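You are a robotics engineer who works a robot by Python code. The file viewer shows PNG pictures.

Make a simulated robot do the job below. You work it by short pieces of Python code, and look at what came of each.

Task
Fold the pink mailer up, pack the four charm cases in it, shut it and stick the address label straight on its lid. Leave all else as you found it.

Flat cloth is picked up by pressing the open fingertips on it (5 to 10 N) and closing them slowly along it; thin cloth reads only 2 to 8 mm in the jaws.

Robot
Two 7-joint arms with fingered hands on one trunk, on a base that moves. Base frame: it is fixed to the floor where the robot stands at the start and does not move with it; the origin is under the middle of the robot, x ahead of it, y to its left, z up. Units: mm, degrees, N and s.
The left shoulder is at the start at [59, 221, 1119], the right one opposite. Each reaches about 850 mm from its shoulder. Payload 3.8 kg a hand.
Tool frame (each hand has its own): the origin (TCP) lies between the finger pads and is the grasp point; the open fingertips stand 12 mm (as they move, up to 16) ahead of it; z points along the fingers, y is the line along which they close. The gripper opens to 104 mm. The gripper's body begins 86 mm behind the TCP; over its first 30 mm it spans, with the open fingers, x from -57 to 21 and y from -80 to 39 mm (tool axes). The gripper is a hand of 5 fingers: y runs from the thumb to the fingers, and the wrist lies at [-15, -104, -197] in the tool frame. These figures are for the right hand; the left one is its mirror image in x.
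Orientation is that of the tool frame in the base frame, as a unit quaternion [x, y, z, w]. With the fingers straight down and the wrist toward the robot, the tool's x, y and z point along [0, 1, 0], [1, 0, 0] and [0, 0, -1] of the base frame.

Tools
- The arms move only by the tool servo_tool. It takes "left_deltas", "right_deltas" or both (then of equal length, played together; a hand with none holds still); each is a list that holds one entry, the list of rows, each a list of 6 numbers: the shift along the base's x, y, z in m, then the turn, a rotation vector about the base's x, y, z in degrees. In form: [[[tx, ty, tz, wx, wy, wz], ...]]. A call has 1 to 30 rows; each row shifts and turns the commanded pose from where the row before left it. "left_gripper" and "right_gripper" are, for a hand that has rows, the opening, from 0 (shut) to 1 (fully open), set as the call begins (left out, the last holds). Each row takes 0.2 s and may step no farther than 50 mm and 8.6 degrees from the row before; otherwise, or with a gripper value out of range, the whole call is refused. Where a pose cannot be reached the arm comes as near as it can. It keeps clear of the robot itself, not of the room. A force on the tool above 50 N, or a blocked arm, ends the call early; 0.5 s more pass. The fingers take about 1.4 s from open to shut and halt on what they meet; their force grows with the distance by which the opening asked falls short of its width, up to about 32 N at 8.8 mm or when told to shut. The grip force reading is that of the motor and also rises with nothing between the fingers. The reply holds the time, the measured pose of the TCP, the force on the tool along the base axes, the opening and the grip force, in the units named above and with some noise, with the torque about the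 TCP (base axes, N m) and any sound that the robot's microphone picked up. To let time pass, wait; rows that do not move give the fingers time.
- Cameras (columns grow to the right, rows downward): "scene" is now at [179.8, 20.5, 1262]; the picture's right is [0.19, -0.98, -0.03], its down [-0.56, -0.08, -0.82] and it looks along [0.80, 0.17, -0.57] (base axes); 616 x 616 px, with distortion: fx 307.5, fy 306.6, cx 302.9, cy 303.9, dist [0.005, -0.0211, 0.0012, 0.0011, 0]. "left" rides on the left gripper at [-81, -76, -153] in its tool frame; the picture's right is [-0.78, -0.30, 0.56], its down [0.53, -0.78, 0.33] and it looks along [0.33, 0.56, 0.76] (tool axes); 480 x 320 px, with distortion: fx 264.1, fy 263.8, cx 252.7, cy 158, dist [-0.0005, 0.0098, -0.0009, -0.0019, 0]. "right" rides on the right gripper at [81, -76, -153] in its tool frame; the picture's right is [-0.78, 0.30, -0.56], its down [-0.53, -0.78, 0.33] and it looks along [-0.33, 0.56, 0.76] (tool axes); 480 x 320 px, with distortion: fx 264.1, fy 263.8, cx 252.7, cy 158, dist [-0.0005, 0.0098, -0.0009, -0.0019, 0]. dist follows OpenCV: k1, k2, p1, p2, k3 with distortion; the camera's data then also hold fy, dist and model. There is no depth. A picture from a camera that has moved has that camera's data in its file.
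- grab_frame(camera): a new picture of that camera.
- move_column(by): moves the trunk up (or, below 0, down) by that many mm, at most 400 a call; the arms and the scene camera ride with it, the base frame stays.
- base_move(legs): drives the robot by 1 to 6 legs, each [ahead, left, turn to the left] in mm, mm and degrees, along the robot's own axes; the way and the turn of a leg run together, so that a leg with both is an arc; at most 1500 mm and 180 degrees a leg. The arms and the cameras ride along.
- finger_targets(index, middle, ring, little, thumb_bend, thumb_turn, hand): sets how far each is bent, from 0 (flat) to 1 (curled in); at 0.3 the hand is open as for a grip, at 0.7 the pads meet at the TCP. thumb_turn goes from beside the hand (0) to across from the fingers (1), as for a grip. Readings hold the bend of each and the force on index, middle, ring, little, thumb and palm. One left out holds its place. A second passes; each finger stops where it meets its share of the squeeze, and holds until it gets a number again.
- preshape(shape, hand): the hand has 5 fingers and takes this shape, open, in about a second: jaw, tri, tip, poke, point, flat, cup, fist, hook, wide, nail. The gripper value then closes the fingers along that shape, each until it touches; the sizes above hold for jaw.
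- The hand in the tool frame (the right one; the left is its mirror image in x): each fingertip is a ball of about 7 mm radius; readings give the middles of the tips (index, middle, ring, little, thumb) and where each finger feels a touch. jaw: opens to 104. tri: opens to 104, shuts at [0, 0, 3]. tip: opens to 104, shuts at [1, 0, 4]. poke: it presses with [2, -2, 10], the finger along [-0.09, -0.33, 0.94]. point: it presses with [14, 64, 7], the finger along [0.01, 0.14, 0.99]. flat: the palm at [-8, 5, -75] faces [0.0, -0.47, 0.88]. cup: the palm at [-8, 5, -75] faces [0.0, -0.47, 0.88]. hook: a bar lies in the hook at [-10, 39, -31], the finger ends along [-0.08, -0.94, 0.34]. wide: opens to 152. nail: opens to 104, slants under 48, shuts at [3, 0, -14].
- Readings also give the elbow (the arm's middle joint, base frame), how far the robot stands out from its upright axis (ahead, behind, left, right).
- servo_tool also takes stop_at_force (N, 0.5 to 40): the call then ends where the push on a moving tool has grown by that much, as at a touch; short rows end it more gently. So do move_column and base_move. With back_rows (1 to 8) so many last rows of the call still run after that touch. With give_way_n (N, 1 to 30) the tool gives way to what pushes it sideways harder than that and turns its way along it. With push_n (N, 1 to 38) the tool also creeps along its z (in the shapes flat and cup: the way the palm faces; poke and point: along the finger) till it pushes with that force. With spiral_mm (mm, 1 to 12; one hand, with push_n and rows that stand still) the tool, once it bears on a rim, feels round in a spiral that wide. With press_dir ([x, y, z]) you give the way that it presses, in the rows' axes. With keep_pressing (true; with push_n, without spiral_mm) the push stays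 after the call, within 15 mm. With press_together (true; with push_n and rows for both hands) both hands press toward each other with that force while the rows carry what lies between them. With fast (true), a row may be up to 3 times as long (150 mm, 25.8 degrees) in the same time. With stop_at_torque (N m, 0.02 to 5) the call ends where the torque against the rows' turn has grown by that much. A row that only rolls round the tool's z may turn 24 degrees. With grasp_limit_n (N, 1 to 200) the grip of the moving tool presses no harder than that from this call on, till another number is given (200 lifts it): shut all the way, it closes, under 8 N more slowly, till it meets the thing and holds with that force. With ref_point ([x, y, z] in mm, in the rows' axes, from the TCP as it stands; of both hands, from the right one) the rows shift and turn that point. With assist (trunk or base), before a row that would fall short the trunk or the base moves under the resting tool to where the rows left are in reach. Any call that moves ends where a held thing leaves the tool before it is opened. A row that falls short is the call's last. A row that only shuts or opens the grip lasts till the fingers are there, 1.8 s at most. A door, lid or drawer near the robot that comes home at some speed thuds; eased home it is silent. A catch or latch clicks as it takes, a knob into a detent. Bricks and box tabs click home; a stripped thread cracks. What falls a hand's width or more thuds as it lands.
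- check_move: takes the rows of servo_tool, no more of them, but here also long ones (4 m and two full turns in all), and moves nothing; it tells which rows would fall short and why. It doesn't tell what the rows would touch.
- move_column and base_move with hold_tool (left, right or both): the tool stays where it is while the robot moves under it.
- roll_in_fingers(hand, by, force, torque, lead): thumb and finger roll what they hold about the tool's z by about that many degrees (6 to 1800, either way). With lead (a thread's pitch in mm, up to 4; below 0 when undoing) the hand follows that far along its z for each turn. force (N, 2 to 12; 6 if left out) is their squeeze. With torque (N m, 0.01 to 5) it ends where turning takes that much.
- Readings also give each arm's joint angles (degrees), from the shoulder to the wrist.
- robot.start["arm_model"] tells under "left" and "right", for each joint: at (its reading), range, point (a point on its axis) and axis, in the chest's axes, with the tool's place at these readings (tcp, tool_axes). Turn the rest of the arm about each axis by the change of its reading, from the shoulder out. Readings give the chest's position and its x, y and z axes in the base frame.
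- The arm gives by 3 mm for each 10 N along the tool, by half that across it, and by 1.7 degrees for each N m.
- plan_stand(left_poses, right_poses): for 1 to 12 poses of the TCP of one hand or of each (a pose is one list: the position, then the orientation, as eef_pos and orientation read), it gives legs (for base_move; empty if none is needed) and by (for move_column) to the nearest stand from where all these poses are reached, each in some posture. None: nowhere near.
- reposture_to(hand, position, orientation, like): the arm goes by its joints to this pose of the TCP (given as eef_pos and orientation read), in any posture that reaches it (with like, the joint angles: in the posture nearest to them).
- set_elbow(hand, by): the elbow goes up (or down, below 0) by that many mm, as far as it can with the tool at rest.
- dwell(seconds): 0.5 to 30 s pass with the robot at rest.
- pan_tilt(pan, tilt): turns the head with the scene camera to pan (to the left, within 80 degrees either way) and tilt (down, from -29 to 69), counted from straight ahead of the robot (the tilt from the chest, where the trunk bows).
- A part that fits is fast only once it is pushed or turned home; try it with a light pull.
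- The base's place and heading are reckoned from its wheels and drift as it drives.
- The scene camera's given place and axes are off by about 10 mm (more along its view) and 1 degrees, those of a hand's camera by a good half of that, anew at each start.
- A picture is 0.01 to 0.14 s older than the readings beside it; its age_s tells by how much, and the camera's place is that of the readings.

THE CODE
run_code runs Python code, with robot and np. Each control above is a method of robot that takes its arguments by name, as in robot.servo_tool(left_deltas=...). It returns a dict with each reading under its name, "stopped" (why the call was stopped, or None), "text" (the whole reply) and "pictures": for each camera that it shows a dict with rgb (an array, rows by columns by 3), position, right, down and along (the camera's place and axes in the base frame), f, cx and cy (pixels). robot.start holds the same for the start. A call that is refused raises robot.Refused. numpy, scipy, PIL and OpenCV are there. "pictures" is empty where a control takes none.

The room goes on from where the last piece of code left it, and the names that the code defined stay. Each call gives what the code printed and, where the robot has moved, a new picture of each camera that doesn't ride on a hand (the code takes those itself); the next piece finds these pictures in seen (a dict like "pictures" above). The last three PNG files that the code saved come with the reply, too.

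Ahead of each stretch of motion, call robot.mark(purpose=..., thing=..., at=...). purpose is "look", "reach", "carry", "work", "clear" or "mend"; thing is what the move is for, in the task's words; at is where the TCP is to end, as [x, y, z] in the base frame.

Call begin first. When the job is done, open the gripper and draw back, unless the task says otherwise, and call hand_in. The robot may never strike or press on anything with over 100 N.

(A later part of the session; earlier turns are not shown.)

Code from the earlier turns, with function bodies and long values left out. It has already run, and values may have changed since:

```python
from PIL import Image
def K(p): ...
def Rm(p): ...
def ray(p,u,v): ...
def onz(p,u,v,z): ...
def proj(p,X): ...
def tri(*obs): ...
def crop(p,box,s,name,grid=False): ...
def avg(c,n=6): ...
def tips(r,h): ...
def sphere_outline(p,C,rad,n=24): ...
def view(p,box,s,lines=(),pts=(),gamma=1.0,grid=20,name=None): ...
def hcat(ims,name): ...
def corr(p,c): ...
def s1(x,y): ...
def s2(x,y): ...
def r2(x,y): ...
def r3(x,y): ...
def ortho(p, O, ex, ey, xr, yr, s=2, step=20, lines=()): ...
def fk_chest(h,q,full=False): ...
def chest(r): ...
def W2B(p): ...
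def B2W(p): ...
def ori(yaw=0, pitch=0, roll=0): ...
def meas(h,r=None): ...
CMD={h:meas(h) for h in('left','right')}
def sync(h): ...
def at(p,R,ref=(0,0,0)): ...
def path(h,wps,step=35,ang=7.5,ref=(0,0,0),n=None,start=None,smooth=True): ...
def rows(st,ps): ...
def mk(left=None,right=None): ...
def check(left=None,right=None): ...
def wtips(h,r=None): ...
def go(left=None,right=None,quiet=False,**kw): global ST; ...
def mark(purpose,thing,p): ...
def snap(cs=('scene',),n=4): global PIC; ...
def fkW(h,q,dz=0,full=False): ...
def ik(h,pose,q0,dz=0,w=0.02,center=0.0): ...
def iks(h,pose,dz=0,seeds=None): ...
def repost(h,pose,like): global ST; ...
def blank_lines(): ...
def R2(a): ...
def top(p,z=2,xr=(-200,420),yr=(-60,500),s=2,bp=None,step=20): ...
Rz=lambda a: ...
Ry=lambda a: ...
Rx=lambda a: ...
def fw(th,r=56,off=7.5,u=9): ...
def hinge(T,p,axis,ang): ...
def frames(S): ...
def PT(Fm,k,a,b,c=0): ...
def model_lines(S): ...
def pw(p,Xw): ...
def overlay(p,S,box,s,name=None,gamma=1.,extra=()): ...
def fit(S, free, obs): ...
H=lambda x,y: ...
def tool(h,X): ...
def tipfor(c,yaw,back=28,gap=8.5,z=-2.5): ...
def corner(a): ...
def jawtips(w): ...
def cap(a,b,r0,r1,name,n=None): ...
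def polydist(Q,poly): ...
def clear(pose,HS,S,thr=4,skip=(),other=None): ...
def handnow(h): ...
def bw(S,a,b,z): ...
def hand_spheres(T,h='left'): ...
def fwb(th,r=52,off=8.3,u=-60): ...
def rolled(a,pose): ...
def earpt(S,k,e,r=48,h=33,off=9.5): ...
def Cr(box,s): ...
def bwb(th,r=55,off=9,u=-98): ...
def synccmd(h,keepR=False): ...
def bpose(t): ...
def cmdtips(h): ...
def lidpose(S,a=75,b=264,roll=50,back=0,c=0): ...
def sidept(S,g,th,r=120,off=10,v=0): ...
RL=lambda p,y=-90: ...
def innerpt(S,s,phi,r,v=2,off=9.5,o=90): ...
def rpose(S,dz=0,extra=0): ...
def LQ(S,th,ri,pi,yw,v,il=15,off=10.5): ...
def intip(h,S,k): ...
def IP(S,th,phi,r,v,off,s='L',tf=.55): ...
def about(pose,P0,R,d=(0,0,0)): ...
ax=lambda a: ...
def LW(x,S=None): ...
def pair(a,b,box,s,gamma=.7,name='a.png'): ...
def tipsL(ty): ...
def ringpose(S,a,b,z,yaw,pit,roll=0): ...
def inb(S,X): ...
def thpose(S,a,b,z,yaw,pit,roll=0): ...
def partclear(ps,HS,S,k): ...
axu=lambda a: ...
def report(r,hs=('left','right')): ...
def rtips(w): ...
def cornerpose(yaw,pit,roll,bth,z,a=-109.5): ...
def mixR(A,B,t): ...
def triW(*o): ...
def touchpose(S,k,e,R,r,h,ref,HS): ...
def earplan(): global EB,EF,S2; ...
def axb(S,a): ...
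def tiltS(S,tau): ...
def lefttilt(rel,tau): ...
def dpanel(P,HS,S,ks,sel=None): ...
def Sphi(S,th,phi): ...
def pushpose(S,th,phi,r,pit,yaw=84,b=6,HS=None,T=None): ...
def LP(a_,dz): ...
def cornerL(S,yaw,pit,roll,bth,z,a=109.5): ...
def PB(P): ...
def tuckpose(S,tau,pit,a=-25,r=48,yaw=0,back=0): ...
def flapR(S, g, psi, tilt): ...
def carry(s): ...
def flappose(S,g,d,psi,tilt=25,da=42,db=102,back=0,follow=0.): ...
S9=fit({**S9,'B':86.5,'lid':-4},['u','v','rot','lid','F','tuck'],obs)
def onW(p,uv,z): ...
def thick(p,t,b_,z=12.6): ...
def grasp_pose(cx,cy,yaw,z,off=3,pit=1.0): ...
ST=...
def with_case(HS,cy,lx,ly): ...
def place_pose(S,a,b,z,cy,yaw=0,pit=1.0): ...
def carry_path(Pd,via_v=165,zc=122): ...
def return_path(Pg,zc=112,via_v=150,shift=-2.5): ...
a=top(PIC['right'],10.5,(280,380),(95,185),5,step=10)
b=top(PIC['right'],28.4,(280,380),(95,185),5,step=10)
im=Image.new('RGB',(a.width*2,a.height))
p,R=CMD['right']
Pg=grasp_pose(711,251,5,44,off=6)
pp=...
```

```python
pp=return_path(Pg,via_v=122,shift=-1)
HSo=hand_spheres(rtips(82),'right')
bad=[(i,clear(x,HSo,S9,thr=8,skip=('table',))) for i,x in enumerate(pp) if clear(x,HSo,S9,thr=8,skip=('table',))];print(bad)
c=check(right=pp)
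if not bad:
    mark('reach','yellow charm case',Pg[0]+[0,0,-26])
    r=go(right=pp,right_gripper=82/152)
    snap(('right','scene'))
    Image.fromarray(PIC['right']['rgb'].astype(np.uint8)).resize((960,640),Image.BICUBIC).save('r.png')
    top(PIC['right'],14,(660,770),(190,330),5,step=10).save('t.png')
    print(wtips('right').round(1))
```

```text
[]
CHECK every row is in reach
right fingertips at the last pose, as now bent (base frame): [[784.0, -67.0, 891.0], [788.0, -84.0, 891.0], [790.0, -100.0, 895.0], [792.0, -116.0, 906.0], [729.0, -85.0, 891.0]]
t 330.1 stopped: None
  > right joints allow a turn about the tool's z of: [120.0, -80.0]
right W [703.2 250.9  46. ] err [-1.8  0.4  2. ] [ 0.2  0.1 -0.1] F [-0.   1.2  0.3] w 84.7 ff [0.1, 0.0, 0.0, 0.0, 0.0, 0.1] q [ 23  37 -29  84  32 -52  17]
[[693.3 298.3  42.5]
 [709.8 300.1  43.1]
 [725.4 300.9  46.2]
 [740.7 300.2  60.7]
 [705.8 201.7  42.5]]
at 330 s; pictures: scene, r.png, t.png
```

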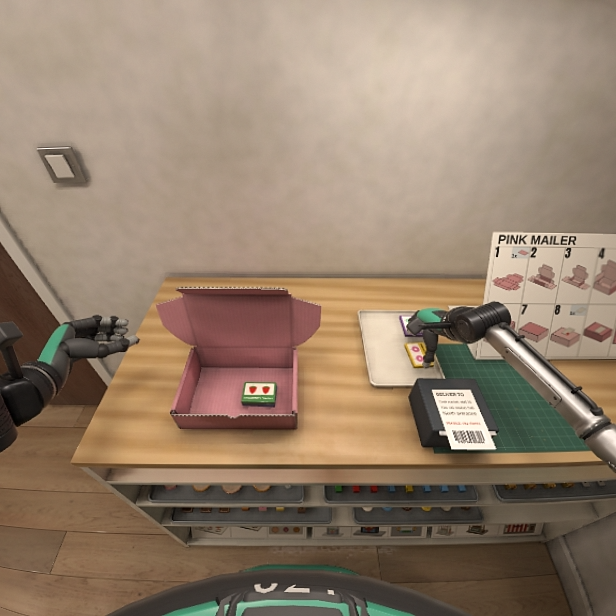

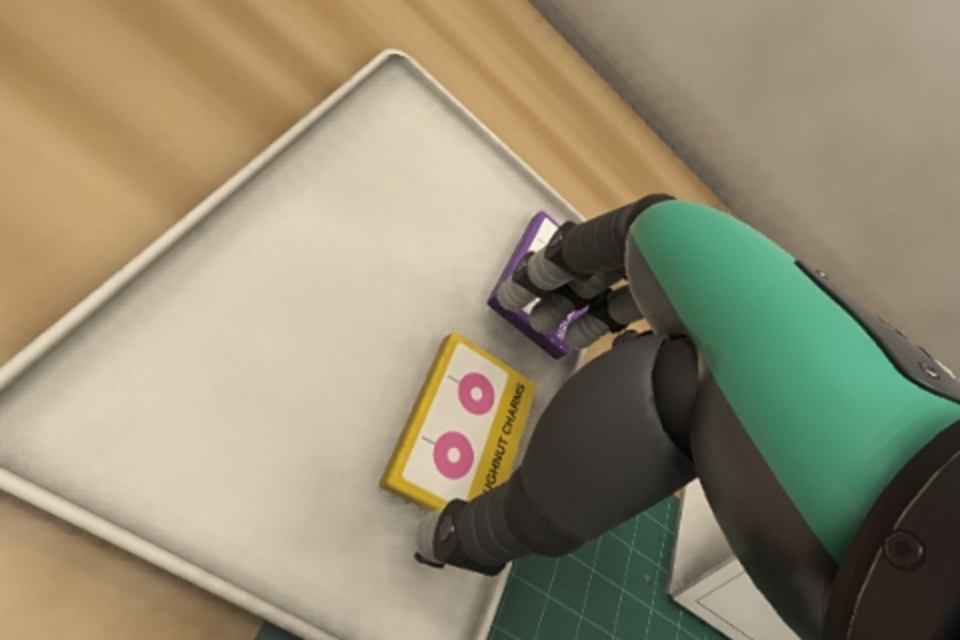

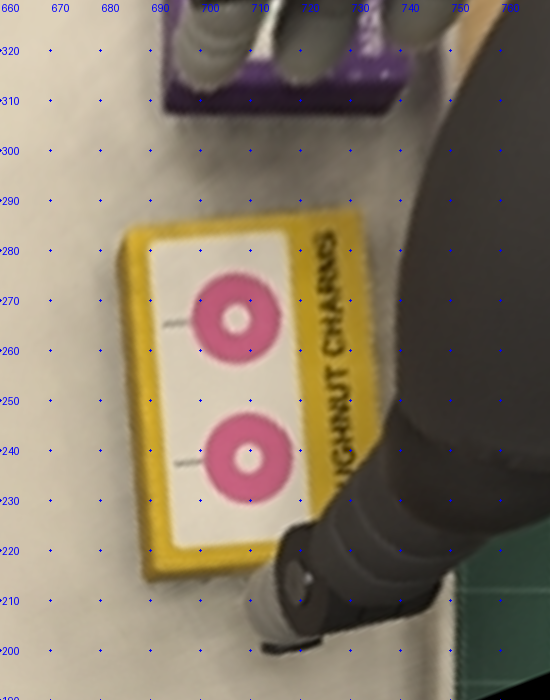

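```python
synccmd('right',True)
p,R=CMD['right'];m=meas('right')[0];d=np.array([704.5,250.2,0])-m;d[2]=0
zs=[-7,-13,-18,-21.5,-24,-26,-28,-29.5]
r=go(right=[(p+d*min(1,(i+1)/2)+[0,0,z],R) for i,z in enumerate(zs)],stop_at_force=2.5)
synccmd('right',True);print(CMD['right'][0]);print(wtips('right').round(1))
snap(('right',));Image.fromarray(PIC['right']['rgb'].astype(np.uint8)).resize((960,640),Image.BICUBIC).save('r.png')
```

```text
right cmd-meas [ 1.8  0.1 -1.7] resid 1.0
  NEW {'stopped in row 8 (right hand)': "the force on the tool changed by as much as was asked; the commanded pose now lies on the row's line, as far along as the tool got"}
t 332.4 stopped: stopped in row 8 (right hand): the force on the tool changed by as much as was asked; the commanded pose now lies on the row's line, as far along as the tool got
  > right_touch: [-, -, -, -, [4.1, -48.6, 12.1]]
  > right joints allow a turn about the tool's z of: [110.0, -70.0]
  > stopped in row 8 (right hand): the force on the tool changed by as much as was asked; the commanded pose now lies on the row's line, as far along as the tool got
right W [706.4 248.3  18.2] err [ 0.1 -2.   3.4] [-0.2  0.1 -0.2] F [-0.7 -2.8  3.7] w 80.7 ff [0.1, 0.0, 0.1, 0.0, 3.6, 0.0] q [ 23  35 -30  79  31 -48  16]
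right cmd-meas [-0.1  1.9 -0.7] resid 1.1
[706.25676771 250.24921549  17.47674629]
[[696.6 292.3  13.6]
 [713.  294.2  15.5]
 [728.7 298.3  18.1]
 [744.  297.6  32.6]
 [709.8 204.7  13.8]]
at 332 s; pictures: scene, r.png
```

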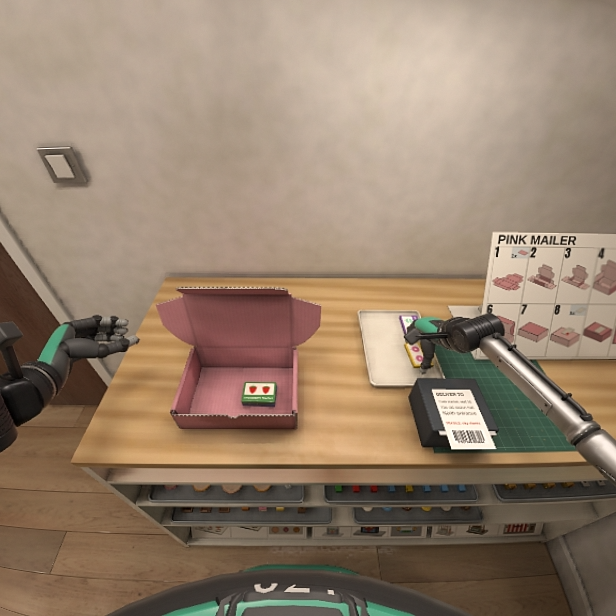

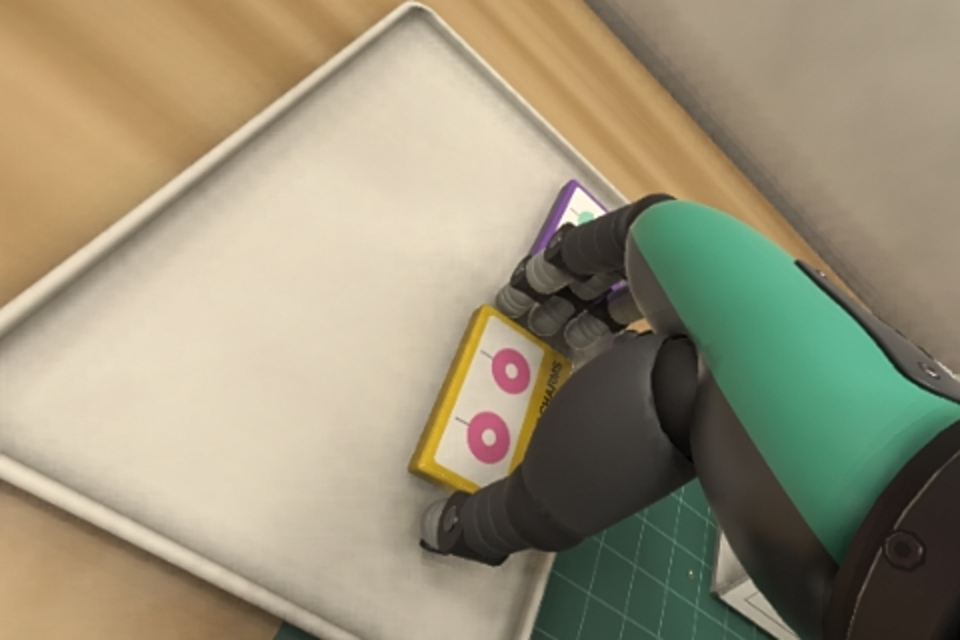

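```python
p,R=CMD['right']
r=go(right=[(p+[0,.5,0],R),(p+[0,1,-.3],R),(p+[0,1,-.6],R),(p+[0,1,-.6],R)],right_gripper=0,grasp_limit_n=10)
print(ST['right_fingertips'],ST['right_grasp_force'])
snap(('right',));Image.fromarray(PIC['right']['rgb'].astype(np.uint8)).resize((960,640),Image.BICUBIC).save('r.png')
top(PIC['right'],14,(660,770),(190,330),5,step=10).save('t.png')
```

```text
t 333.8 stopped: None
  > right_touch: [[6.2, 34.5, 4.8], [-11.0, 34.7, 3.7], [-27.4, 33.1, 2.8], -, [1.3, -39.5, 6.7]]
  > right joints allow a turn about the tool's z of: [110.0, -70.0]
right W [704.7 249.9  17. ] err [-1.6 -1.4  0.1] [-0.2  0.   0. ] F [ 1.  -1.6  3.8] w 68.1 ff [0.8, 4.0, 1.0, 0.0, 9.3, 0.1] q [ 23  35 -30  79  32 -48  16]
[[5.7, 40.1, 5.1], [-10.7, 39.5, 4.3], [-26.8, 39.0, 0.8], [-42.1, 36.7, -10.4], [0.0, -41.9, 3.2]] 9.9
at 334 s; pictures: scene, r.png, t.png
```

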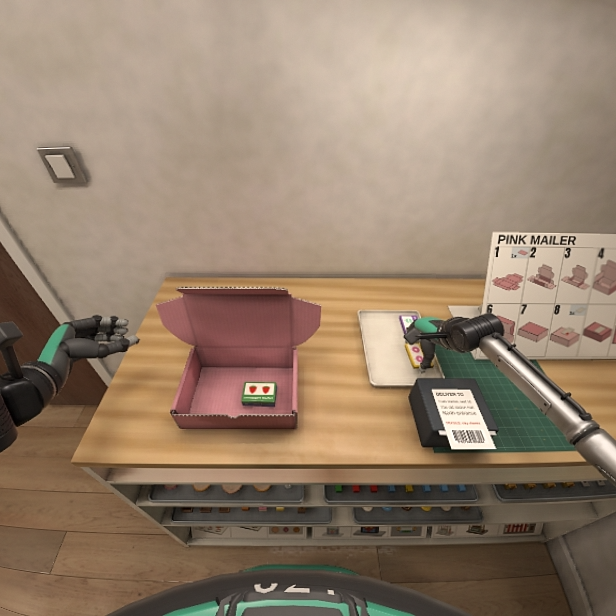

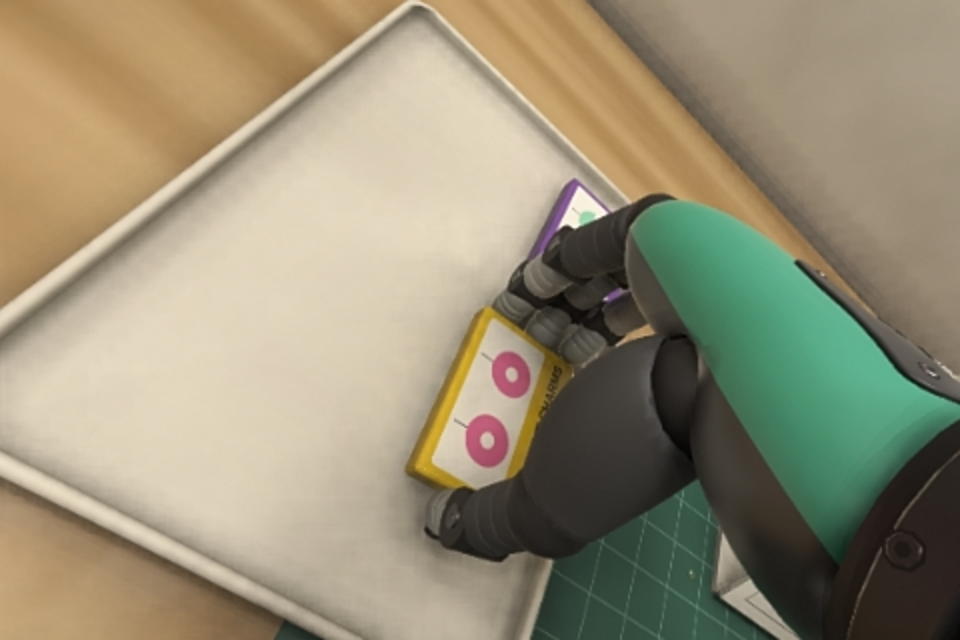

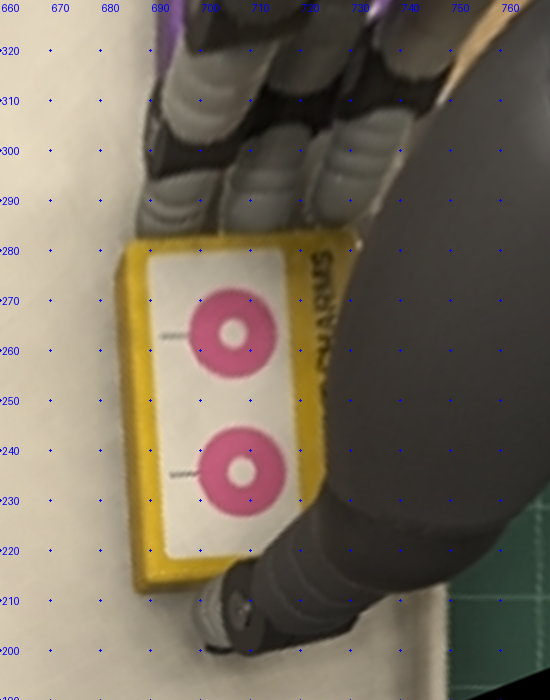

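```python
cy=-.8
HS=with_case(hand_spheres(rtips(68),'right'),cy,50,68.5)
Pd=place_pose(S9,-48,-3,27,cy,yaw=2)
pp=carry_path(Pd,via_v=112)
print([(i,clear(x,HS,S9,thr=14,skip=('table',))) for i,x in enumerate(pp) if clear(x,HS,S9,thr=14,skip=('table',))])
bad=[(i,clear(x,HS,S9,thr=7,skip=('table',))) for i,x in enumerate(pp) if clear(x,HS,S9,thr=7,skip=('table',))]
print(np.array([x[0] for x in pp]).round())
c=check(right=pp)
if not bad and 'every row' in c['text']:
    mark('carry','yellow charm case',Pd[0]+[0,0,-12])
    r=go(right=pp)
    snap(('right',))
    Image.fromarray(PIC['right']['rgb'].astype(np.uint8)).resize((960,640),Image.BICUBIC).save('r.png')
```

```text
[(5, {'disp': ('thumbtip', 7.7)}), (17, {'tL': ('littletip', 12.5), 'iL': ('littletip', 12.5)}), (18, {'eBL': ('littletip', 9.9), 'oL': ('littletip', 12.1), 'tL': ('littletip', 6.9), 'iL': ('littletip', 5.6)}), (19, {'eBL': ('littletip', 9.9), 'oL': ('littletip', 12.1), 'iL': ('littletip', 5.6)}), (20, {'floor': ('case', 12.6), 'eBL': ('littletip', 9.8), 'oL': ('littletip', 12.1), 'iL': ('littletip', 5.6)})]
[[706. 251.  23.]
 [706. 251.  34.]
 [705. 249.  54.]
 [701. 244.  72.]
 [685. 227.  84.]
 [657. 199.  95.]
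 [620. 169. 104.]
 [581. 143. 111.]
 [542. 129. 115.]
 [506. 128. 117.]
 [467. 130. 119.]
 [427. 134. 120.]
 [386. 137. 121.]
 [348. 140. 122.]
 [313. 141. 122.]
 [278. 140. 112.]
 [260. 139.  95.]
 [255. 139.  72.]
 [254. 139.  52.]
 [254. 139.  38.]
 [254. 139.  27.]]
CHECK every row is in reach
right fingertips at the last pose, as now bent (base frame): [[629.0, 366.0, 873.0], [631.0, 349.0, 874.0], [633.0, 333.0, 878.0], [632.0, 318.0, 889.0], [549.0, 347.0, 873.0]]
at 334 s; pictures: scene
```

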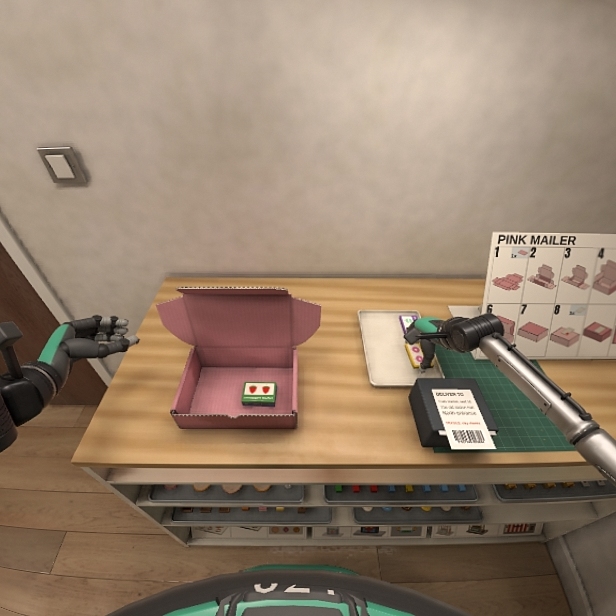

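```python
print(jawtips(68)); print(ST['right_fingertips'])
```

```text
[[ -6.   41.    4. ]
 [ 11.   41.    3.5]
 [ 27.   41.5   0. ]
 [ 43.   41.  -12.7]
 [  0.  -42.    3. ]]
[[5.7, 40.1, 5.1], [-10.7, 39.5, 4.3], [-26.8, 39.0, 0.8], [-42.1, 36.7, -10.4], [0.0, -41.9, 3.2]]
at 334 s; pictures: none, as the robot has not moved
```

```python
HS=with_case(handnow('right'),cy,50,68.5)
def carry2(Pd,via_v,zc=122):
    p,R=CMD['right']
    return path('right',[(p+[0,0,16],R),(p+[-12,-4,56],R),(np.array([620,(p[1]+via_v)/2+5,104]),mixR(R,Pd[1],.3)),(np.array([520,via_v+8,zc-4]),mixR(R,Pd[1],.6)),(np.array([Pd[0][0]+62,Pd[0][1]-2,zc]),mixR(R,Pd[1],.95)),(Pd[0]+[6,0,70],Pd[1]),(Pd[0]+[0,0,28],Pd[1]),Pd],step=[9,22,42,42,42,34,24,14])
pp=carry2(Pd,118)
print([(i,clear(x,HS,S9,thr=14,skip=('table',))) for i,x in enumerate(pp) if clear(x,HS,S9,thr=14,skip=('table',))])
bad=[(i,clear(x,HS,S9,thr=7,skip=('table',))) for i,x in enumerate(pp) if clear(x,HS,S9,thr=7,skip=('table',))]
print(np.array([x[0] for x in pp]).round().tolist())
c=check(right=pp)
if not bad and 'every row' in c['text']:
    mark('carry','yellow charm case',Pd[0]+[0,0,-12])
    r=go(right=pp)
    snap(('right',))
    Image.fromarray(PIC['right']['rgb'].astype(np.uint8)).resize((960,640),Image.BICUBIC).save('r.png')
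```

```text
[(19, {'floor': ('case', 12.6), 'B': ('middle', 13.7)})]
[[706.0, 251.0, 24.0], [706.0, 251.0, 35.0], [701.0, 250.0, 56.0], [692.0, 246.0, 76.0], [665.0, 225.0, 91.0], [629.0, 196.0, 102.0], [596.0, 170.0, 109.0], [562.0, 143.0, 114.0], [527.0, 127.0, 118.0], [489.0, 127.0, 119.0], [447.0, 129.0, 120.0], [404.0, 132.0, 121.0], [362.0, 134.0, 122.0], [324.0, 137.0, 122.0], [288.0, 138.0, 116.0], [261.0, 139.0, 99.0], [256.0, 139.0, 76.0], [254.0, 139.0, 54.0], [254.0, 139.0, 38.0], [254.0, 139.0, 27.0]]
CHECK every row is in reach
right fingertips at the last pose, as now bent (base frame): [[629.0, 366.0, 873.0], [631.0, 349.0, 874.0], [633.0, 333.0, 878.0], [633.0, 318.0, 889.0], [549.0, 346.0, 873.0]]
t 338.2 stopped: None
  > right_touch: [[5.7, 34.1, 4.2], [-10.7, 33.6, 4.1], [-26.3, 34.2, 2.8], -, [-1.2, -35.2, 3.2]]
  > right joints allow a turn about the tool's z of: [10.0, -110.0]
right W [255.3 139.8  27.6] err [1.  0.7 0.6] [-0.1  0.2  0.2] F [ 0.3 -0.   0.1] w 66.3 ff [1.6, 6.3, 1.2, 0.0, 9.3, 0.1] q [ 45  -8 -82  64   6 -72  78]
at 338 s; pictures: scene, r.png
```

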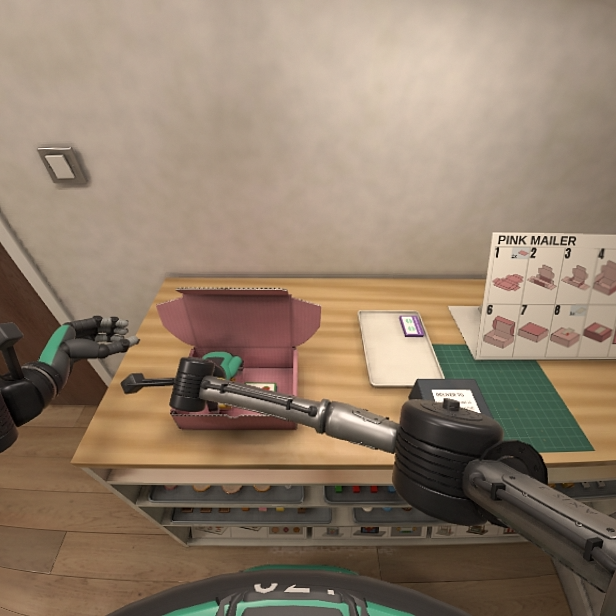

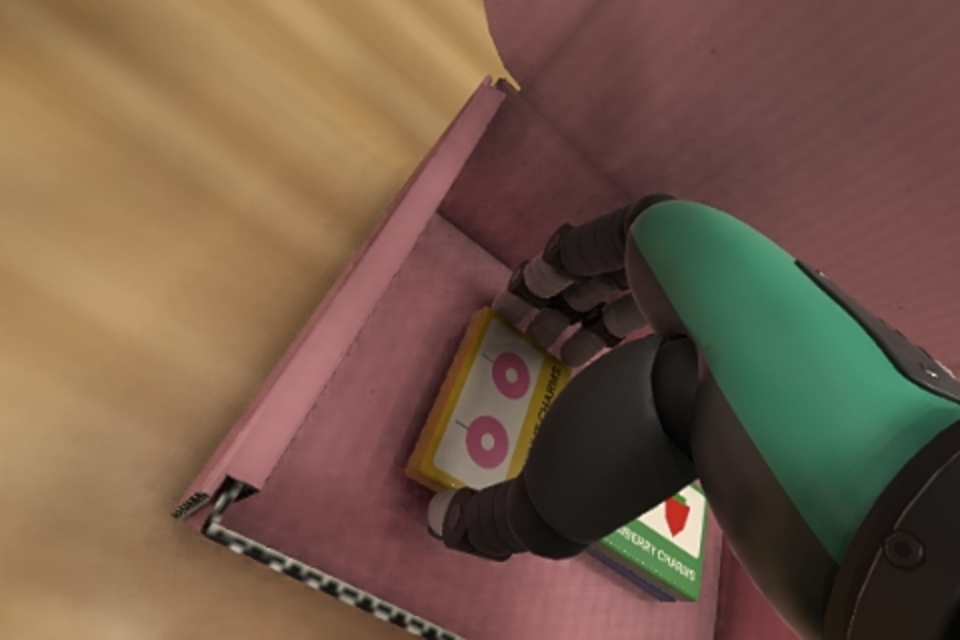

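```python
p,R=CMD['right']
r=go(right=[(p+[-1,0,-4],R),(p+[-2,0,-7.5],R),(p+[-2,0,-10],R),(p+[-2,0,-12],R),(p+[-2,0,-14],R),(p+[-2,0,-16],R)],stop_at_force=2.5)
synccmd('right',True);print(CMD['right'][0])
Pg=grasp_pose(717,347,0,44,off=7)
HSo=hand_spheres(jawtips(80),'right')
for via,sh in((122,-1),(110,-1)):
    pp=return_path(Pg,via_v=via,shift=sh)
    print(via,len(pp),[(i,clear(x,HSo,S9,thr=14,skip=('table',))) for i,x in enumerate(pp) if clear(x,HSo,S9,thr=14,skip=('table',))])
print(np.array([x[0] for x in pp]).round().tolist())
```

```text
NEW {'stopped in row 6 (right hand)': "the force on the tool changed by as much as was asked; the commanded pose now lies on the row's line, as far along as the tool got"}
t 339.9 stopped: stopped in row 6 (right hand): the force on the tool changed by as much as was asked; the commanded pose now lies on the row's line, as far along as the tool got
  > right_touch: [[6.0, 34.5, 4.1], [-11.2, 32.9, 4.9], [-27.3, 33.2, 2.5], -, [-1.8, -36.7, 2.9]]
  > right joints allow a turn about the tool's z of: [10.0, -100.0]
  > stopped in row 6 (right hand): the force on the tool changed by as much as was asked; the commanded pose now lies on the row's line, as far along as the tool got
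right W [252.7 138.9  15.4] err [ 0.4 -0.2  4.4] [0.1 0.2 0.3] F [-0.1  0.9  1.5] w 65.2 ff [1.9, 6.5, 1.8, 0.0, 9.7, 0.0] q [ 47  -9 -86  62   8 -70  81]
right cmd-meas [-0.7  0.6 -0.1] resid 1.6
[252.06782139 139.50759849  15.31622671]
122 20 [(0, {'floor': ('thumbtip', 2.0), 'F': ('thumb', 10.9), 'B': ('middle', 10.5)}), (1, {'floor': ('thumbtip', 3.5), 'F': ('thumb', 11.1), 'B': ('middle', 10.6)}), (2, {'F': ('thumb', 13.0), 'B': ('middle', 11.8), 'lid': ('middle', 11.8)}), (7, {'lid': ('middle', 12.6)}), (8, {'lid': ('middle', 8.4), 'dR': ('middle', 7.2)}), (9, {'dR': ('middle', 0.0)}), (10, {'dR': ('index', 7.9)})]
110 21 [(0, {'floor': ('thumbtip', 2.0), 'F': ('thumb', 10.9), 'B': ('middle', 10.5)}), (1, {'floor': ('thumbtip', 3.5), 'F': ('thumb', 11.1), 'B': ('middle', 10.6)}), (2, {'F': ('thumb', 12.9), 'B': ('middle', 11.7), 'lid': ('middle', 11.7)}), (3, {'B': ('middle', 13.9), 'lid': ('middle', 13.9)}), (8, {'lid': ('middle', 11.3), 'dR': ('middle', 12.0)}), (9, {'dR': ('middle', 7.4)}), (10, {'dR': ('index', 10.1)})]
[[252.0, 139.0, 16.0], [252.0, 139.0, 17.0], [253.0, 139.0, 35.0], [255.0, 139.0, 56.0], [259.0, 139.0, 85.0], [276.0, 139.0, 102.0], [316.0, 141.0, 112.0], [355.0, 144.0, 112.0], [396.0, 147.0, 112.0], [438.0, 150.0, 112.0], [479.0, 155.0, 112.0], [516.0, 161.0, 112.0], [549.0, 173.0, 112.0], [582.0, 198.0, 111.0], [614.0, 232.0, 109.0], [643.0, 268.0, 105.0], [668.0, 301.0, 101.0], [687.0, 324.0, 96.0], [704.0, 341.0, 76.0], [710.0, 347.0, 55.0], [710.0, 347.0, 44.0]]
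at 340 s; pictures: scene
```

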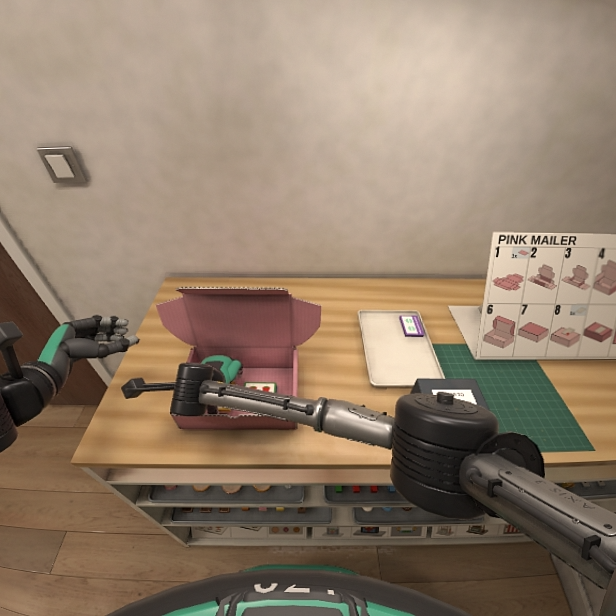

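```python
def return2(Pg,via_v=135,zc=112):
    p,R=CMD['right']
    return [(p+[0,-.5,.5],R),(p+[0,-.5,2],R)]+path('right',[(p+[1,-1,36],R),(p+[10,-2,78],R),(np.array([p[0]+70,p[1]-4,zc]),R),(np.array([490,via_v,zc]),mixR(R,Pg[1],.4)),(np.array([600,210,zc-3]),mixR(R,Pg[1],.7)),(Pg[0]+[-22,-22,52],Pg[1]),(Pg[0]+[0,0,14],Pg[1]),Pg],step=[20,28,38,42,42,42,30,12],start=(p+[0,-.5,2],R))
pp=return2(Pg)
print(len(pp),[(i,clear(x,HSo,S9,thr=14,skip=('table','floor'))) for i,x in enumerate(pp) if clear(x,HSo,S9,thr=14,skip=('table','floor'))])
bad=[i for i,x in enumerate(pp) if clear(x,HSo,S9,thr=8,skip=('table','floor'))]
c=check(right=pp)
if not bad and 'every row' in c['text']:
    mark('reach','purple charm case',Pg[0]+[0,0,-26])
    r=go(right=pp,right_gripper=80/152)
    snap(('right',))
    Image.fromarray(PIC['right']['rgb'].astype(np.uint8)).resize((960,640),Image.BICUBIC).save('r.png')
    top(PIC['right'],14,(660,770),(280,420),5,step=10).save('t.png')
    print(wtips('right').round(1))
```

```text
21 [(0, {'F': ('thumb', 11.4), 'B': ('middle', 10.0)}), (1, {'F': ('thumb', 11.6), 'B': ('middle', 10.1)}), (2, {'F': ('thumb', 13.2), 'B': ('middle', 11.5), 'lid': ('middle', 11.4)})]
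CHECK every row is in reach
right fingertips at the last pose, as now bent (base frame): [[893.0, -63.0, 891.0], [894.0, -79.0, 891.0], [896.0, -95.0, 895.0], [897.0, -109.0, 907.0], [813.0, -78.0, 890.0]]
t 345.4 stopped: None
  > right joints allow a turn about the tool's z of: [60.0, -10.0]
right W [711.5 348.5  43.4] err [ 1.5  1.5 -0.6] [-0.1 -0.4 -0. ] F [-1.3 -0.3  0.1] w 78.4 ff [0.0, 0.1, 0.0, 0.1, 0.0, 0.1] q [ 58  32 -71  49  53 -37  25]
[[705.4 396.5  40.4]
 [722.6 394.9  40.7]
 [740.1 397.1  44.6]
 [753.5 395.2  58. ]
 [711.3 301.4  38.7]]
at 345 s; pictures: scene, r.png, t.png
```

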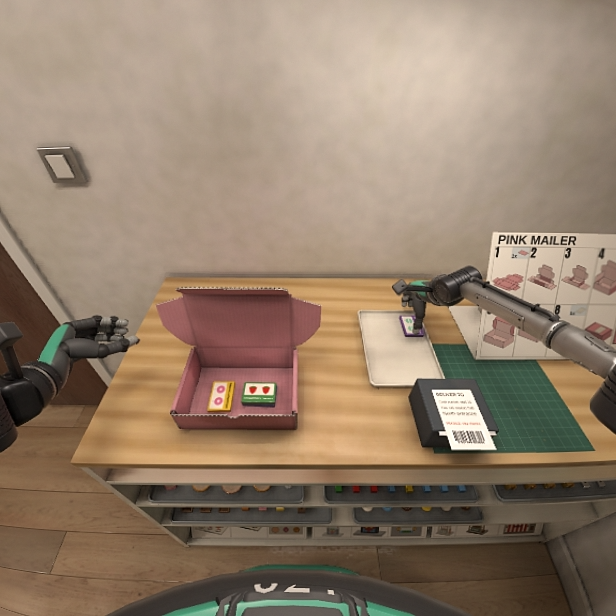

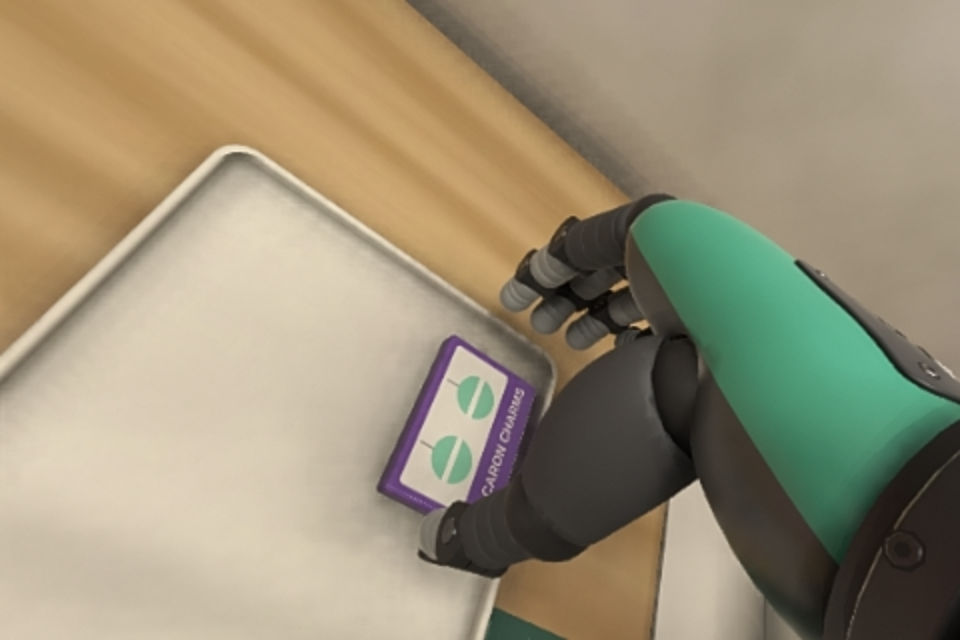

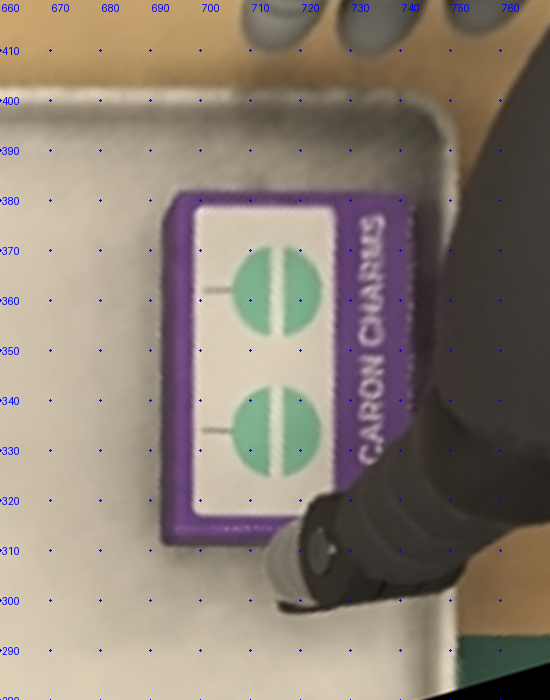

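```python
synccmd('right',True)
p,R=CMD['right'];m=meas('right')[0];d=np.array([707.8,343.6,0])-m;d[2]=0
zs=[-6,-11.5,-16,-19,-21.5,-23.5,-25,-26.2]
r=go(right=[(p+d*min(1,(i+1)/2)+[0,0,z],R) for i,z in enumerate(zs)],stop_at_force=2.5)
synccmd('right',True);print(CMD['right'][0]);print(wtips('right').round(1))
snap(('right',));Image.fromarray(PIC['right']['rgb'].astype(np.uint8)).resize((960,640),Image.BICUBIC).save('r.png')
```

```text
right cmd-meas [-1.3 -2.2  0.8] resid 1.0
t 347.5 stopped: None
  > right joints allow a turn about the tool's z of: [60.0, 0.0]
right W [707.1 341.   17.1] err [ 0.6 -0.4 -0.9] [-0.1 -0.4 -0. ] F [ 0.8  0.2 -1. ] w 78.5 ff [0.0, 0.2, 0.1, 0.1, 0.1, 0.0] q [ 56  31 -71  47  51 -34  26]
right cmd-meas [-0.5  0.6  1.1] resid 1.2
[706.60769366 341.55060145  18.20198447]
[[701.  389.   14.1]
 [718.2 387.4  14.4]
 [735.7 389.6  18.3]
 [749.1 387.8  31.7]
 [706.9 293.9  12.4]]
at 348 s; pictures: scene, r.png
```

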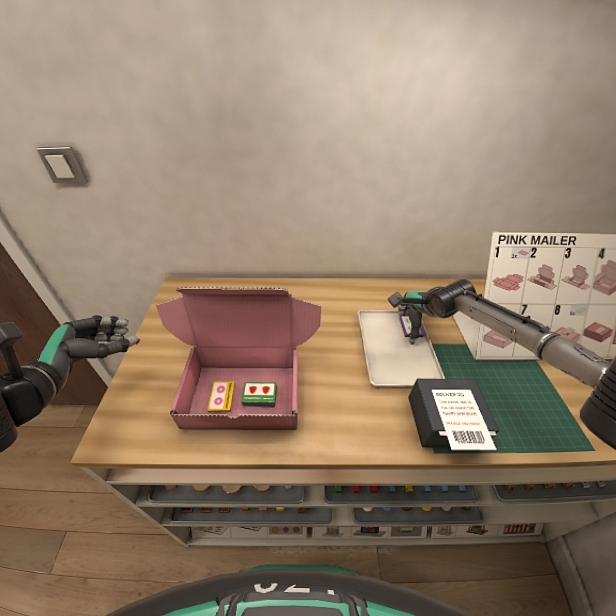

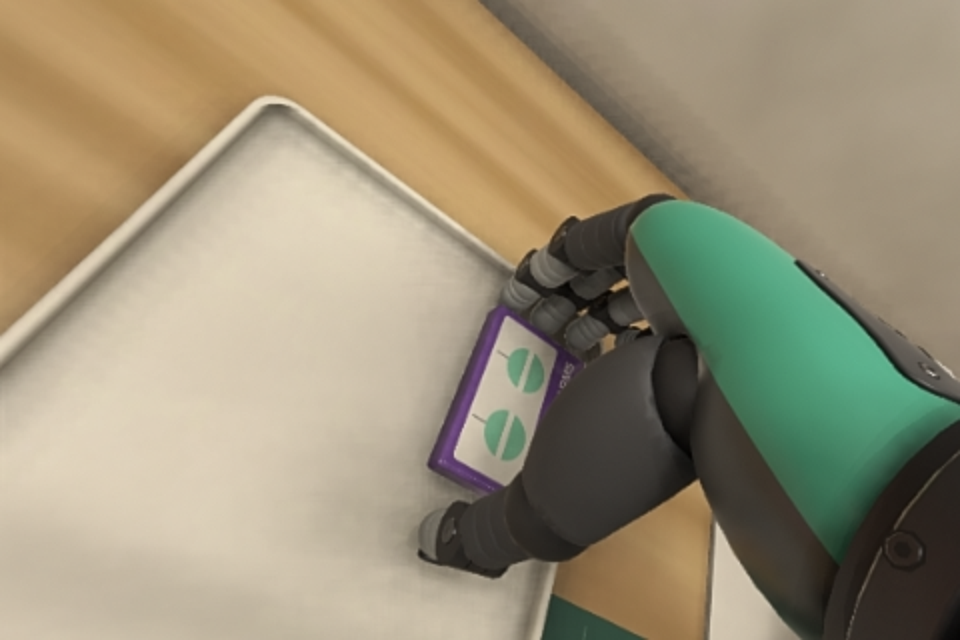

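```python
p,R=CMD['right']
r=go(right=[(p+[0,.5,0],R),(p+[0,1.5,-.2],R),(p+[0,2.5,-.4],R),(p+[0,3,-.4],R),(p+[0,3,-.4],R)],right_gripper=0,grasp_limit_n=10)
print(ST['right_fingertips'],ST['right_grasp_force'])
snap(('right',));Image.fromarray(PIC['right']['rgb'].astype(np.uint8)).resize((960,640),Image.BICUBIC).save('r.png')
top(PIC['right'],14,(660,770),(280,420),5,step=10).save('t.png')
```

```text
t 349.1 stopped: None
  > right_touch: [[6.2, 33.6, 3.7], [-10.8, 34.1, 3.6], [-27.8, 34.6, 3.2], -, [0.9, -36.2, 3.4]]
  > right joints allow a turn about the tool's z of: [50.0, 0.0]
right W [706.7 344.9  19.4] err [0.1 0.3 1.6] [ 0.  -0.5 -0. ] F [-0.4  0.2  1.1] w 64.9 ff [5.8, 1.7, 1.6, 0.1, 9.8, 0.0] q [ 56  30 -71  45  52 -34  25]
[[5.9, 38.4, 4.6], [-10.4, 40.5, 3.6], [-27.8, 39.2, 0.7], [-42.0, 34.7, -12.1], [0.0, -42.2, 3.5]] 9.7
at 349 s; pictures: scene, r.png, t.png
```

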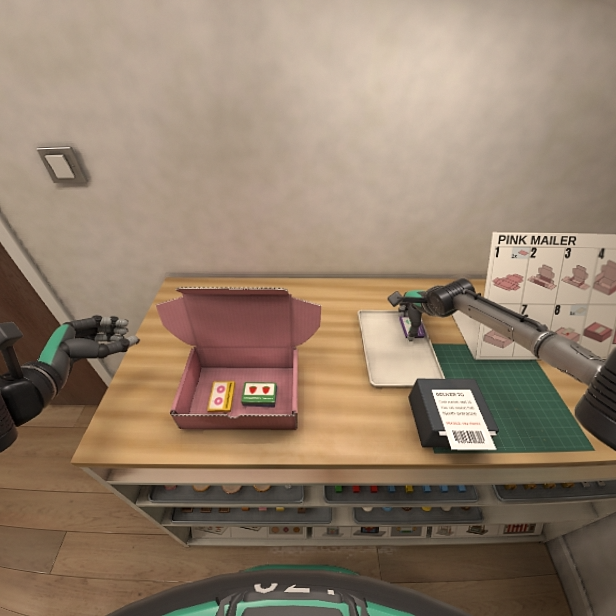

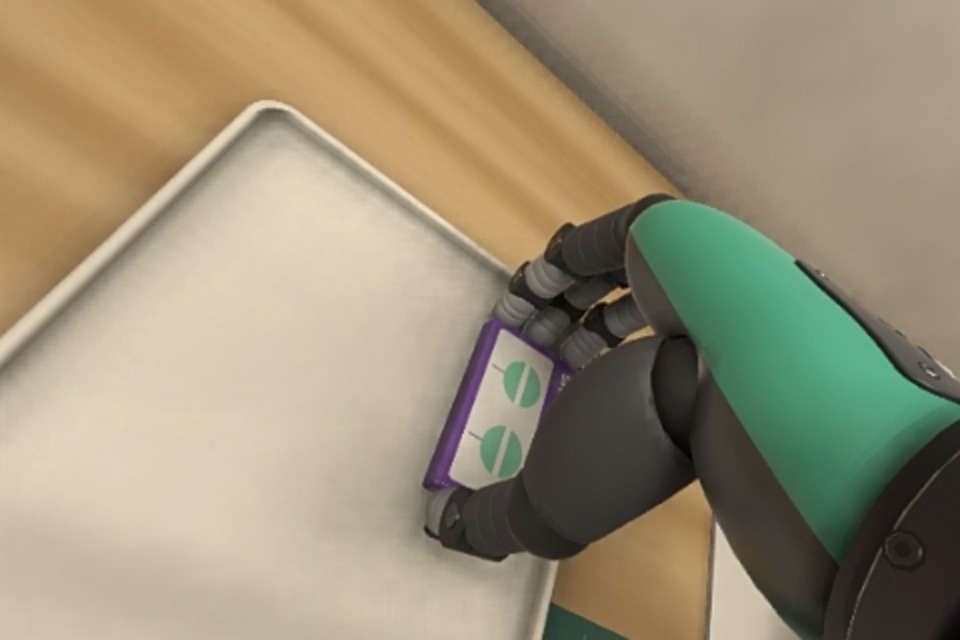

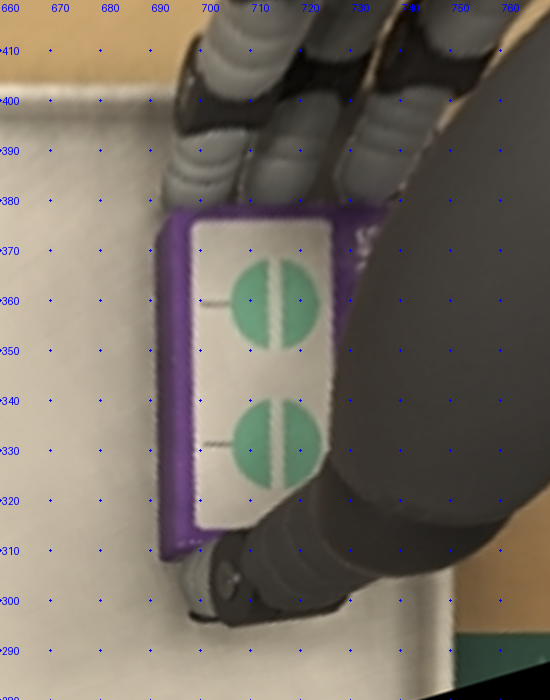

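```python
snap(('scene',),6)
top(PIC['scene'],11.5,(190,420),(60,220),4,step=10).save('t.png')
cy=-.8
# yellow was set down with TCP (252.7,138.9), centre 5.5 right of the TCP
yc=np.array([252.7+5.5,138.9-.6])
R=ori(S9['rot']-0.5,1.0,0)
Pd=(np.array([yc[0]-11.8,yc[1]+.5,36]),R)
HS=handnow('right')
P_,r_,n_=with_case(HS,cy,50,68.5);P_=P_.copy();P_[n_=='case',0]-=9;HS=(P_,r_,n_)
pp=carry2(Pd,120)
print([(i,clear(x,HS,S9,thr=14,skip=('table',))) for i,x in enumerate(pp) if clear(x,HS,S9,thr=14,skip=('table',))])
bad=[(i,clear(x,HS,S9,thr=7,skip=('table',))) for i,x in enumerate(pp) if clear(x,HS,S9,thr=7,skip=('table',))]
print(np.array([x[0] for x in pp]).round().tolist())
c=check(right=pp)
if not bad and 'every row' in c['text']:
    mark('carry','purple charm case',Pd[0]+[0,0,-12])
    r=go(right=pp)
    snap(('right',))
    Image.fromarray(PIC['right']['rgb'].astype(np.uint8)).resize((960,640),Image.BICUBIC).save('r.png')
    a=top(PIC['right'],11.5,(210,300),(90,190),5,step=10);b=top(PIC['right'],meas('right')[0][2]-3.5,(210,300),(90,190),5,step=10)
    im=Image.new('RGB',(a.width*2,a.height));im.paste(a,(0,0));im.paste(b,(a.width,0));im.save('t2.png')
```

```text
[]
[[707.0, 345.0, 24.0], [707.0, 345.0, 35.0], [702.0, 343.0, 56.0], [693.0, 340.0, 75.0], [676.0, 319.0, 87.0], [651.0, 281.0, 96.0], [624.0, 243.0, 103.0], [600.0, 208.0, 108.0], [574.0, 170.0, 113.0], [547.0, 139.0, 116.0], [517.0, 128.0, 118.0], [481.0, 129.0, 119.0], [440.0, 130.0, 120.0], [397.0, 133.0, 121.0], [355.0, 135.0, 122.0], [316.0, 136.0, 122.0], [279.0, 138.0, 118.0], [253.0, 139.0, 106.0], [248.0, 139.0, 85.0], [246.0, 139.0, 62.0], [246.0, 139.0, 47.0], [246.0, 139.0, 36.0]]
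CHECK every row is in reach
right fingertips at the last pose, as now bent (base frame): [[627.0, 371.0, 883.0], [630.0, 354.0, 883.0], [631.0, 337.0, 886.0], [629.0, 323.0, 899.0], [548.0, 356.0, 882.0]]
t 353.8 stopped: None
  > right_touch: [[5.1, 34.7, 4.2], [-10.2, 35.1, 4.3], [-27.7, 35.0, 5.4], -, [-0.7, -36.0, 3.2]]
  > right joints allow a turn about the tool's z of: [10.0, -70.0]
right W [246.3 138.9  34.6] err [-0.1  0.1 -1.4] [-0.1 -0.4  0.1] F [ 0.4 -1.   0.2] w 64.6 ff [6.3, 2.2, 0.8, 0.0, 9.2, 0.0] q [ 52 -11 -89  62  13 -74  85]
at 354 s; pictures: scene, t.png, r.png, t2.png
```

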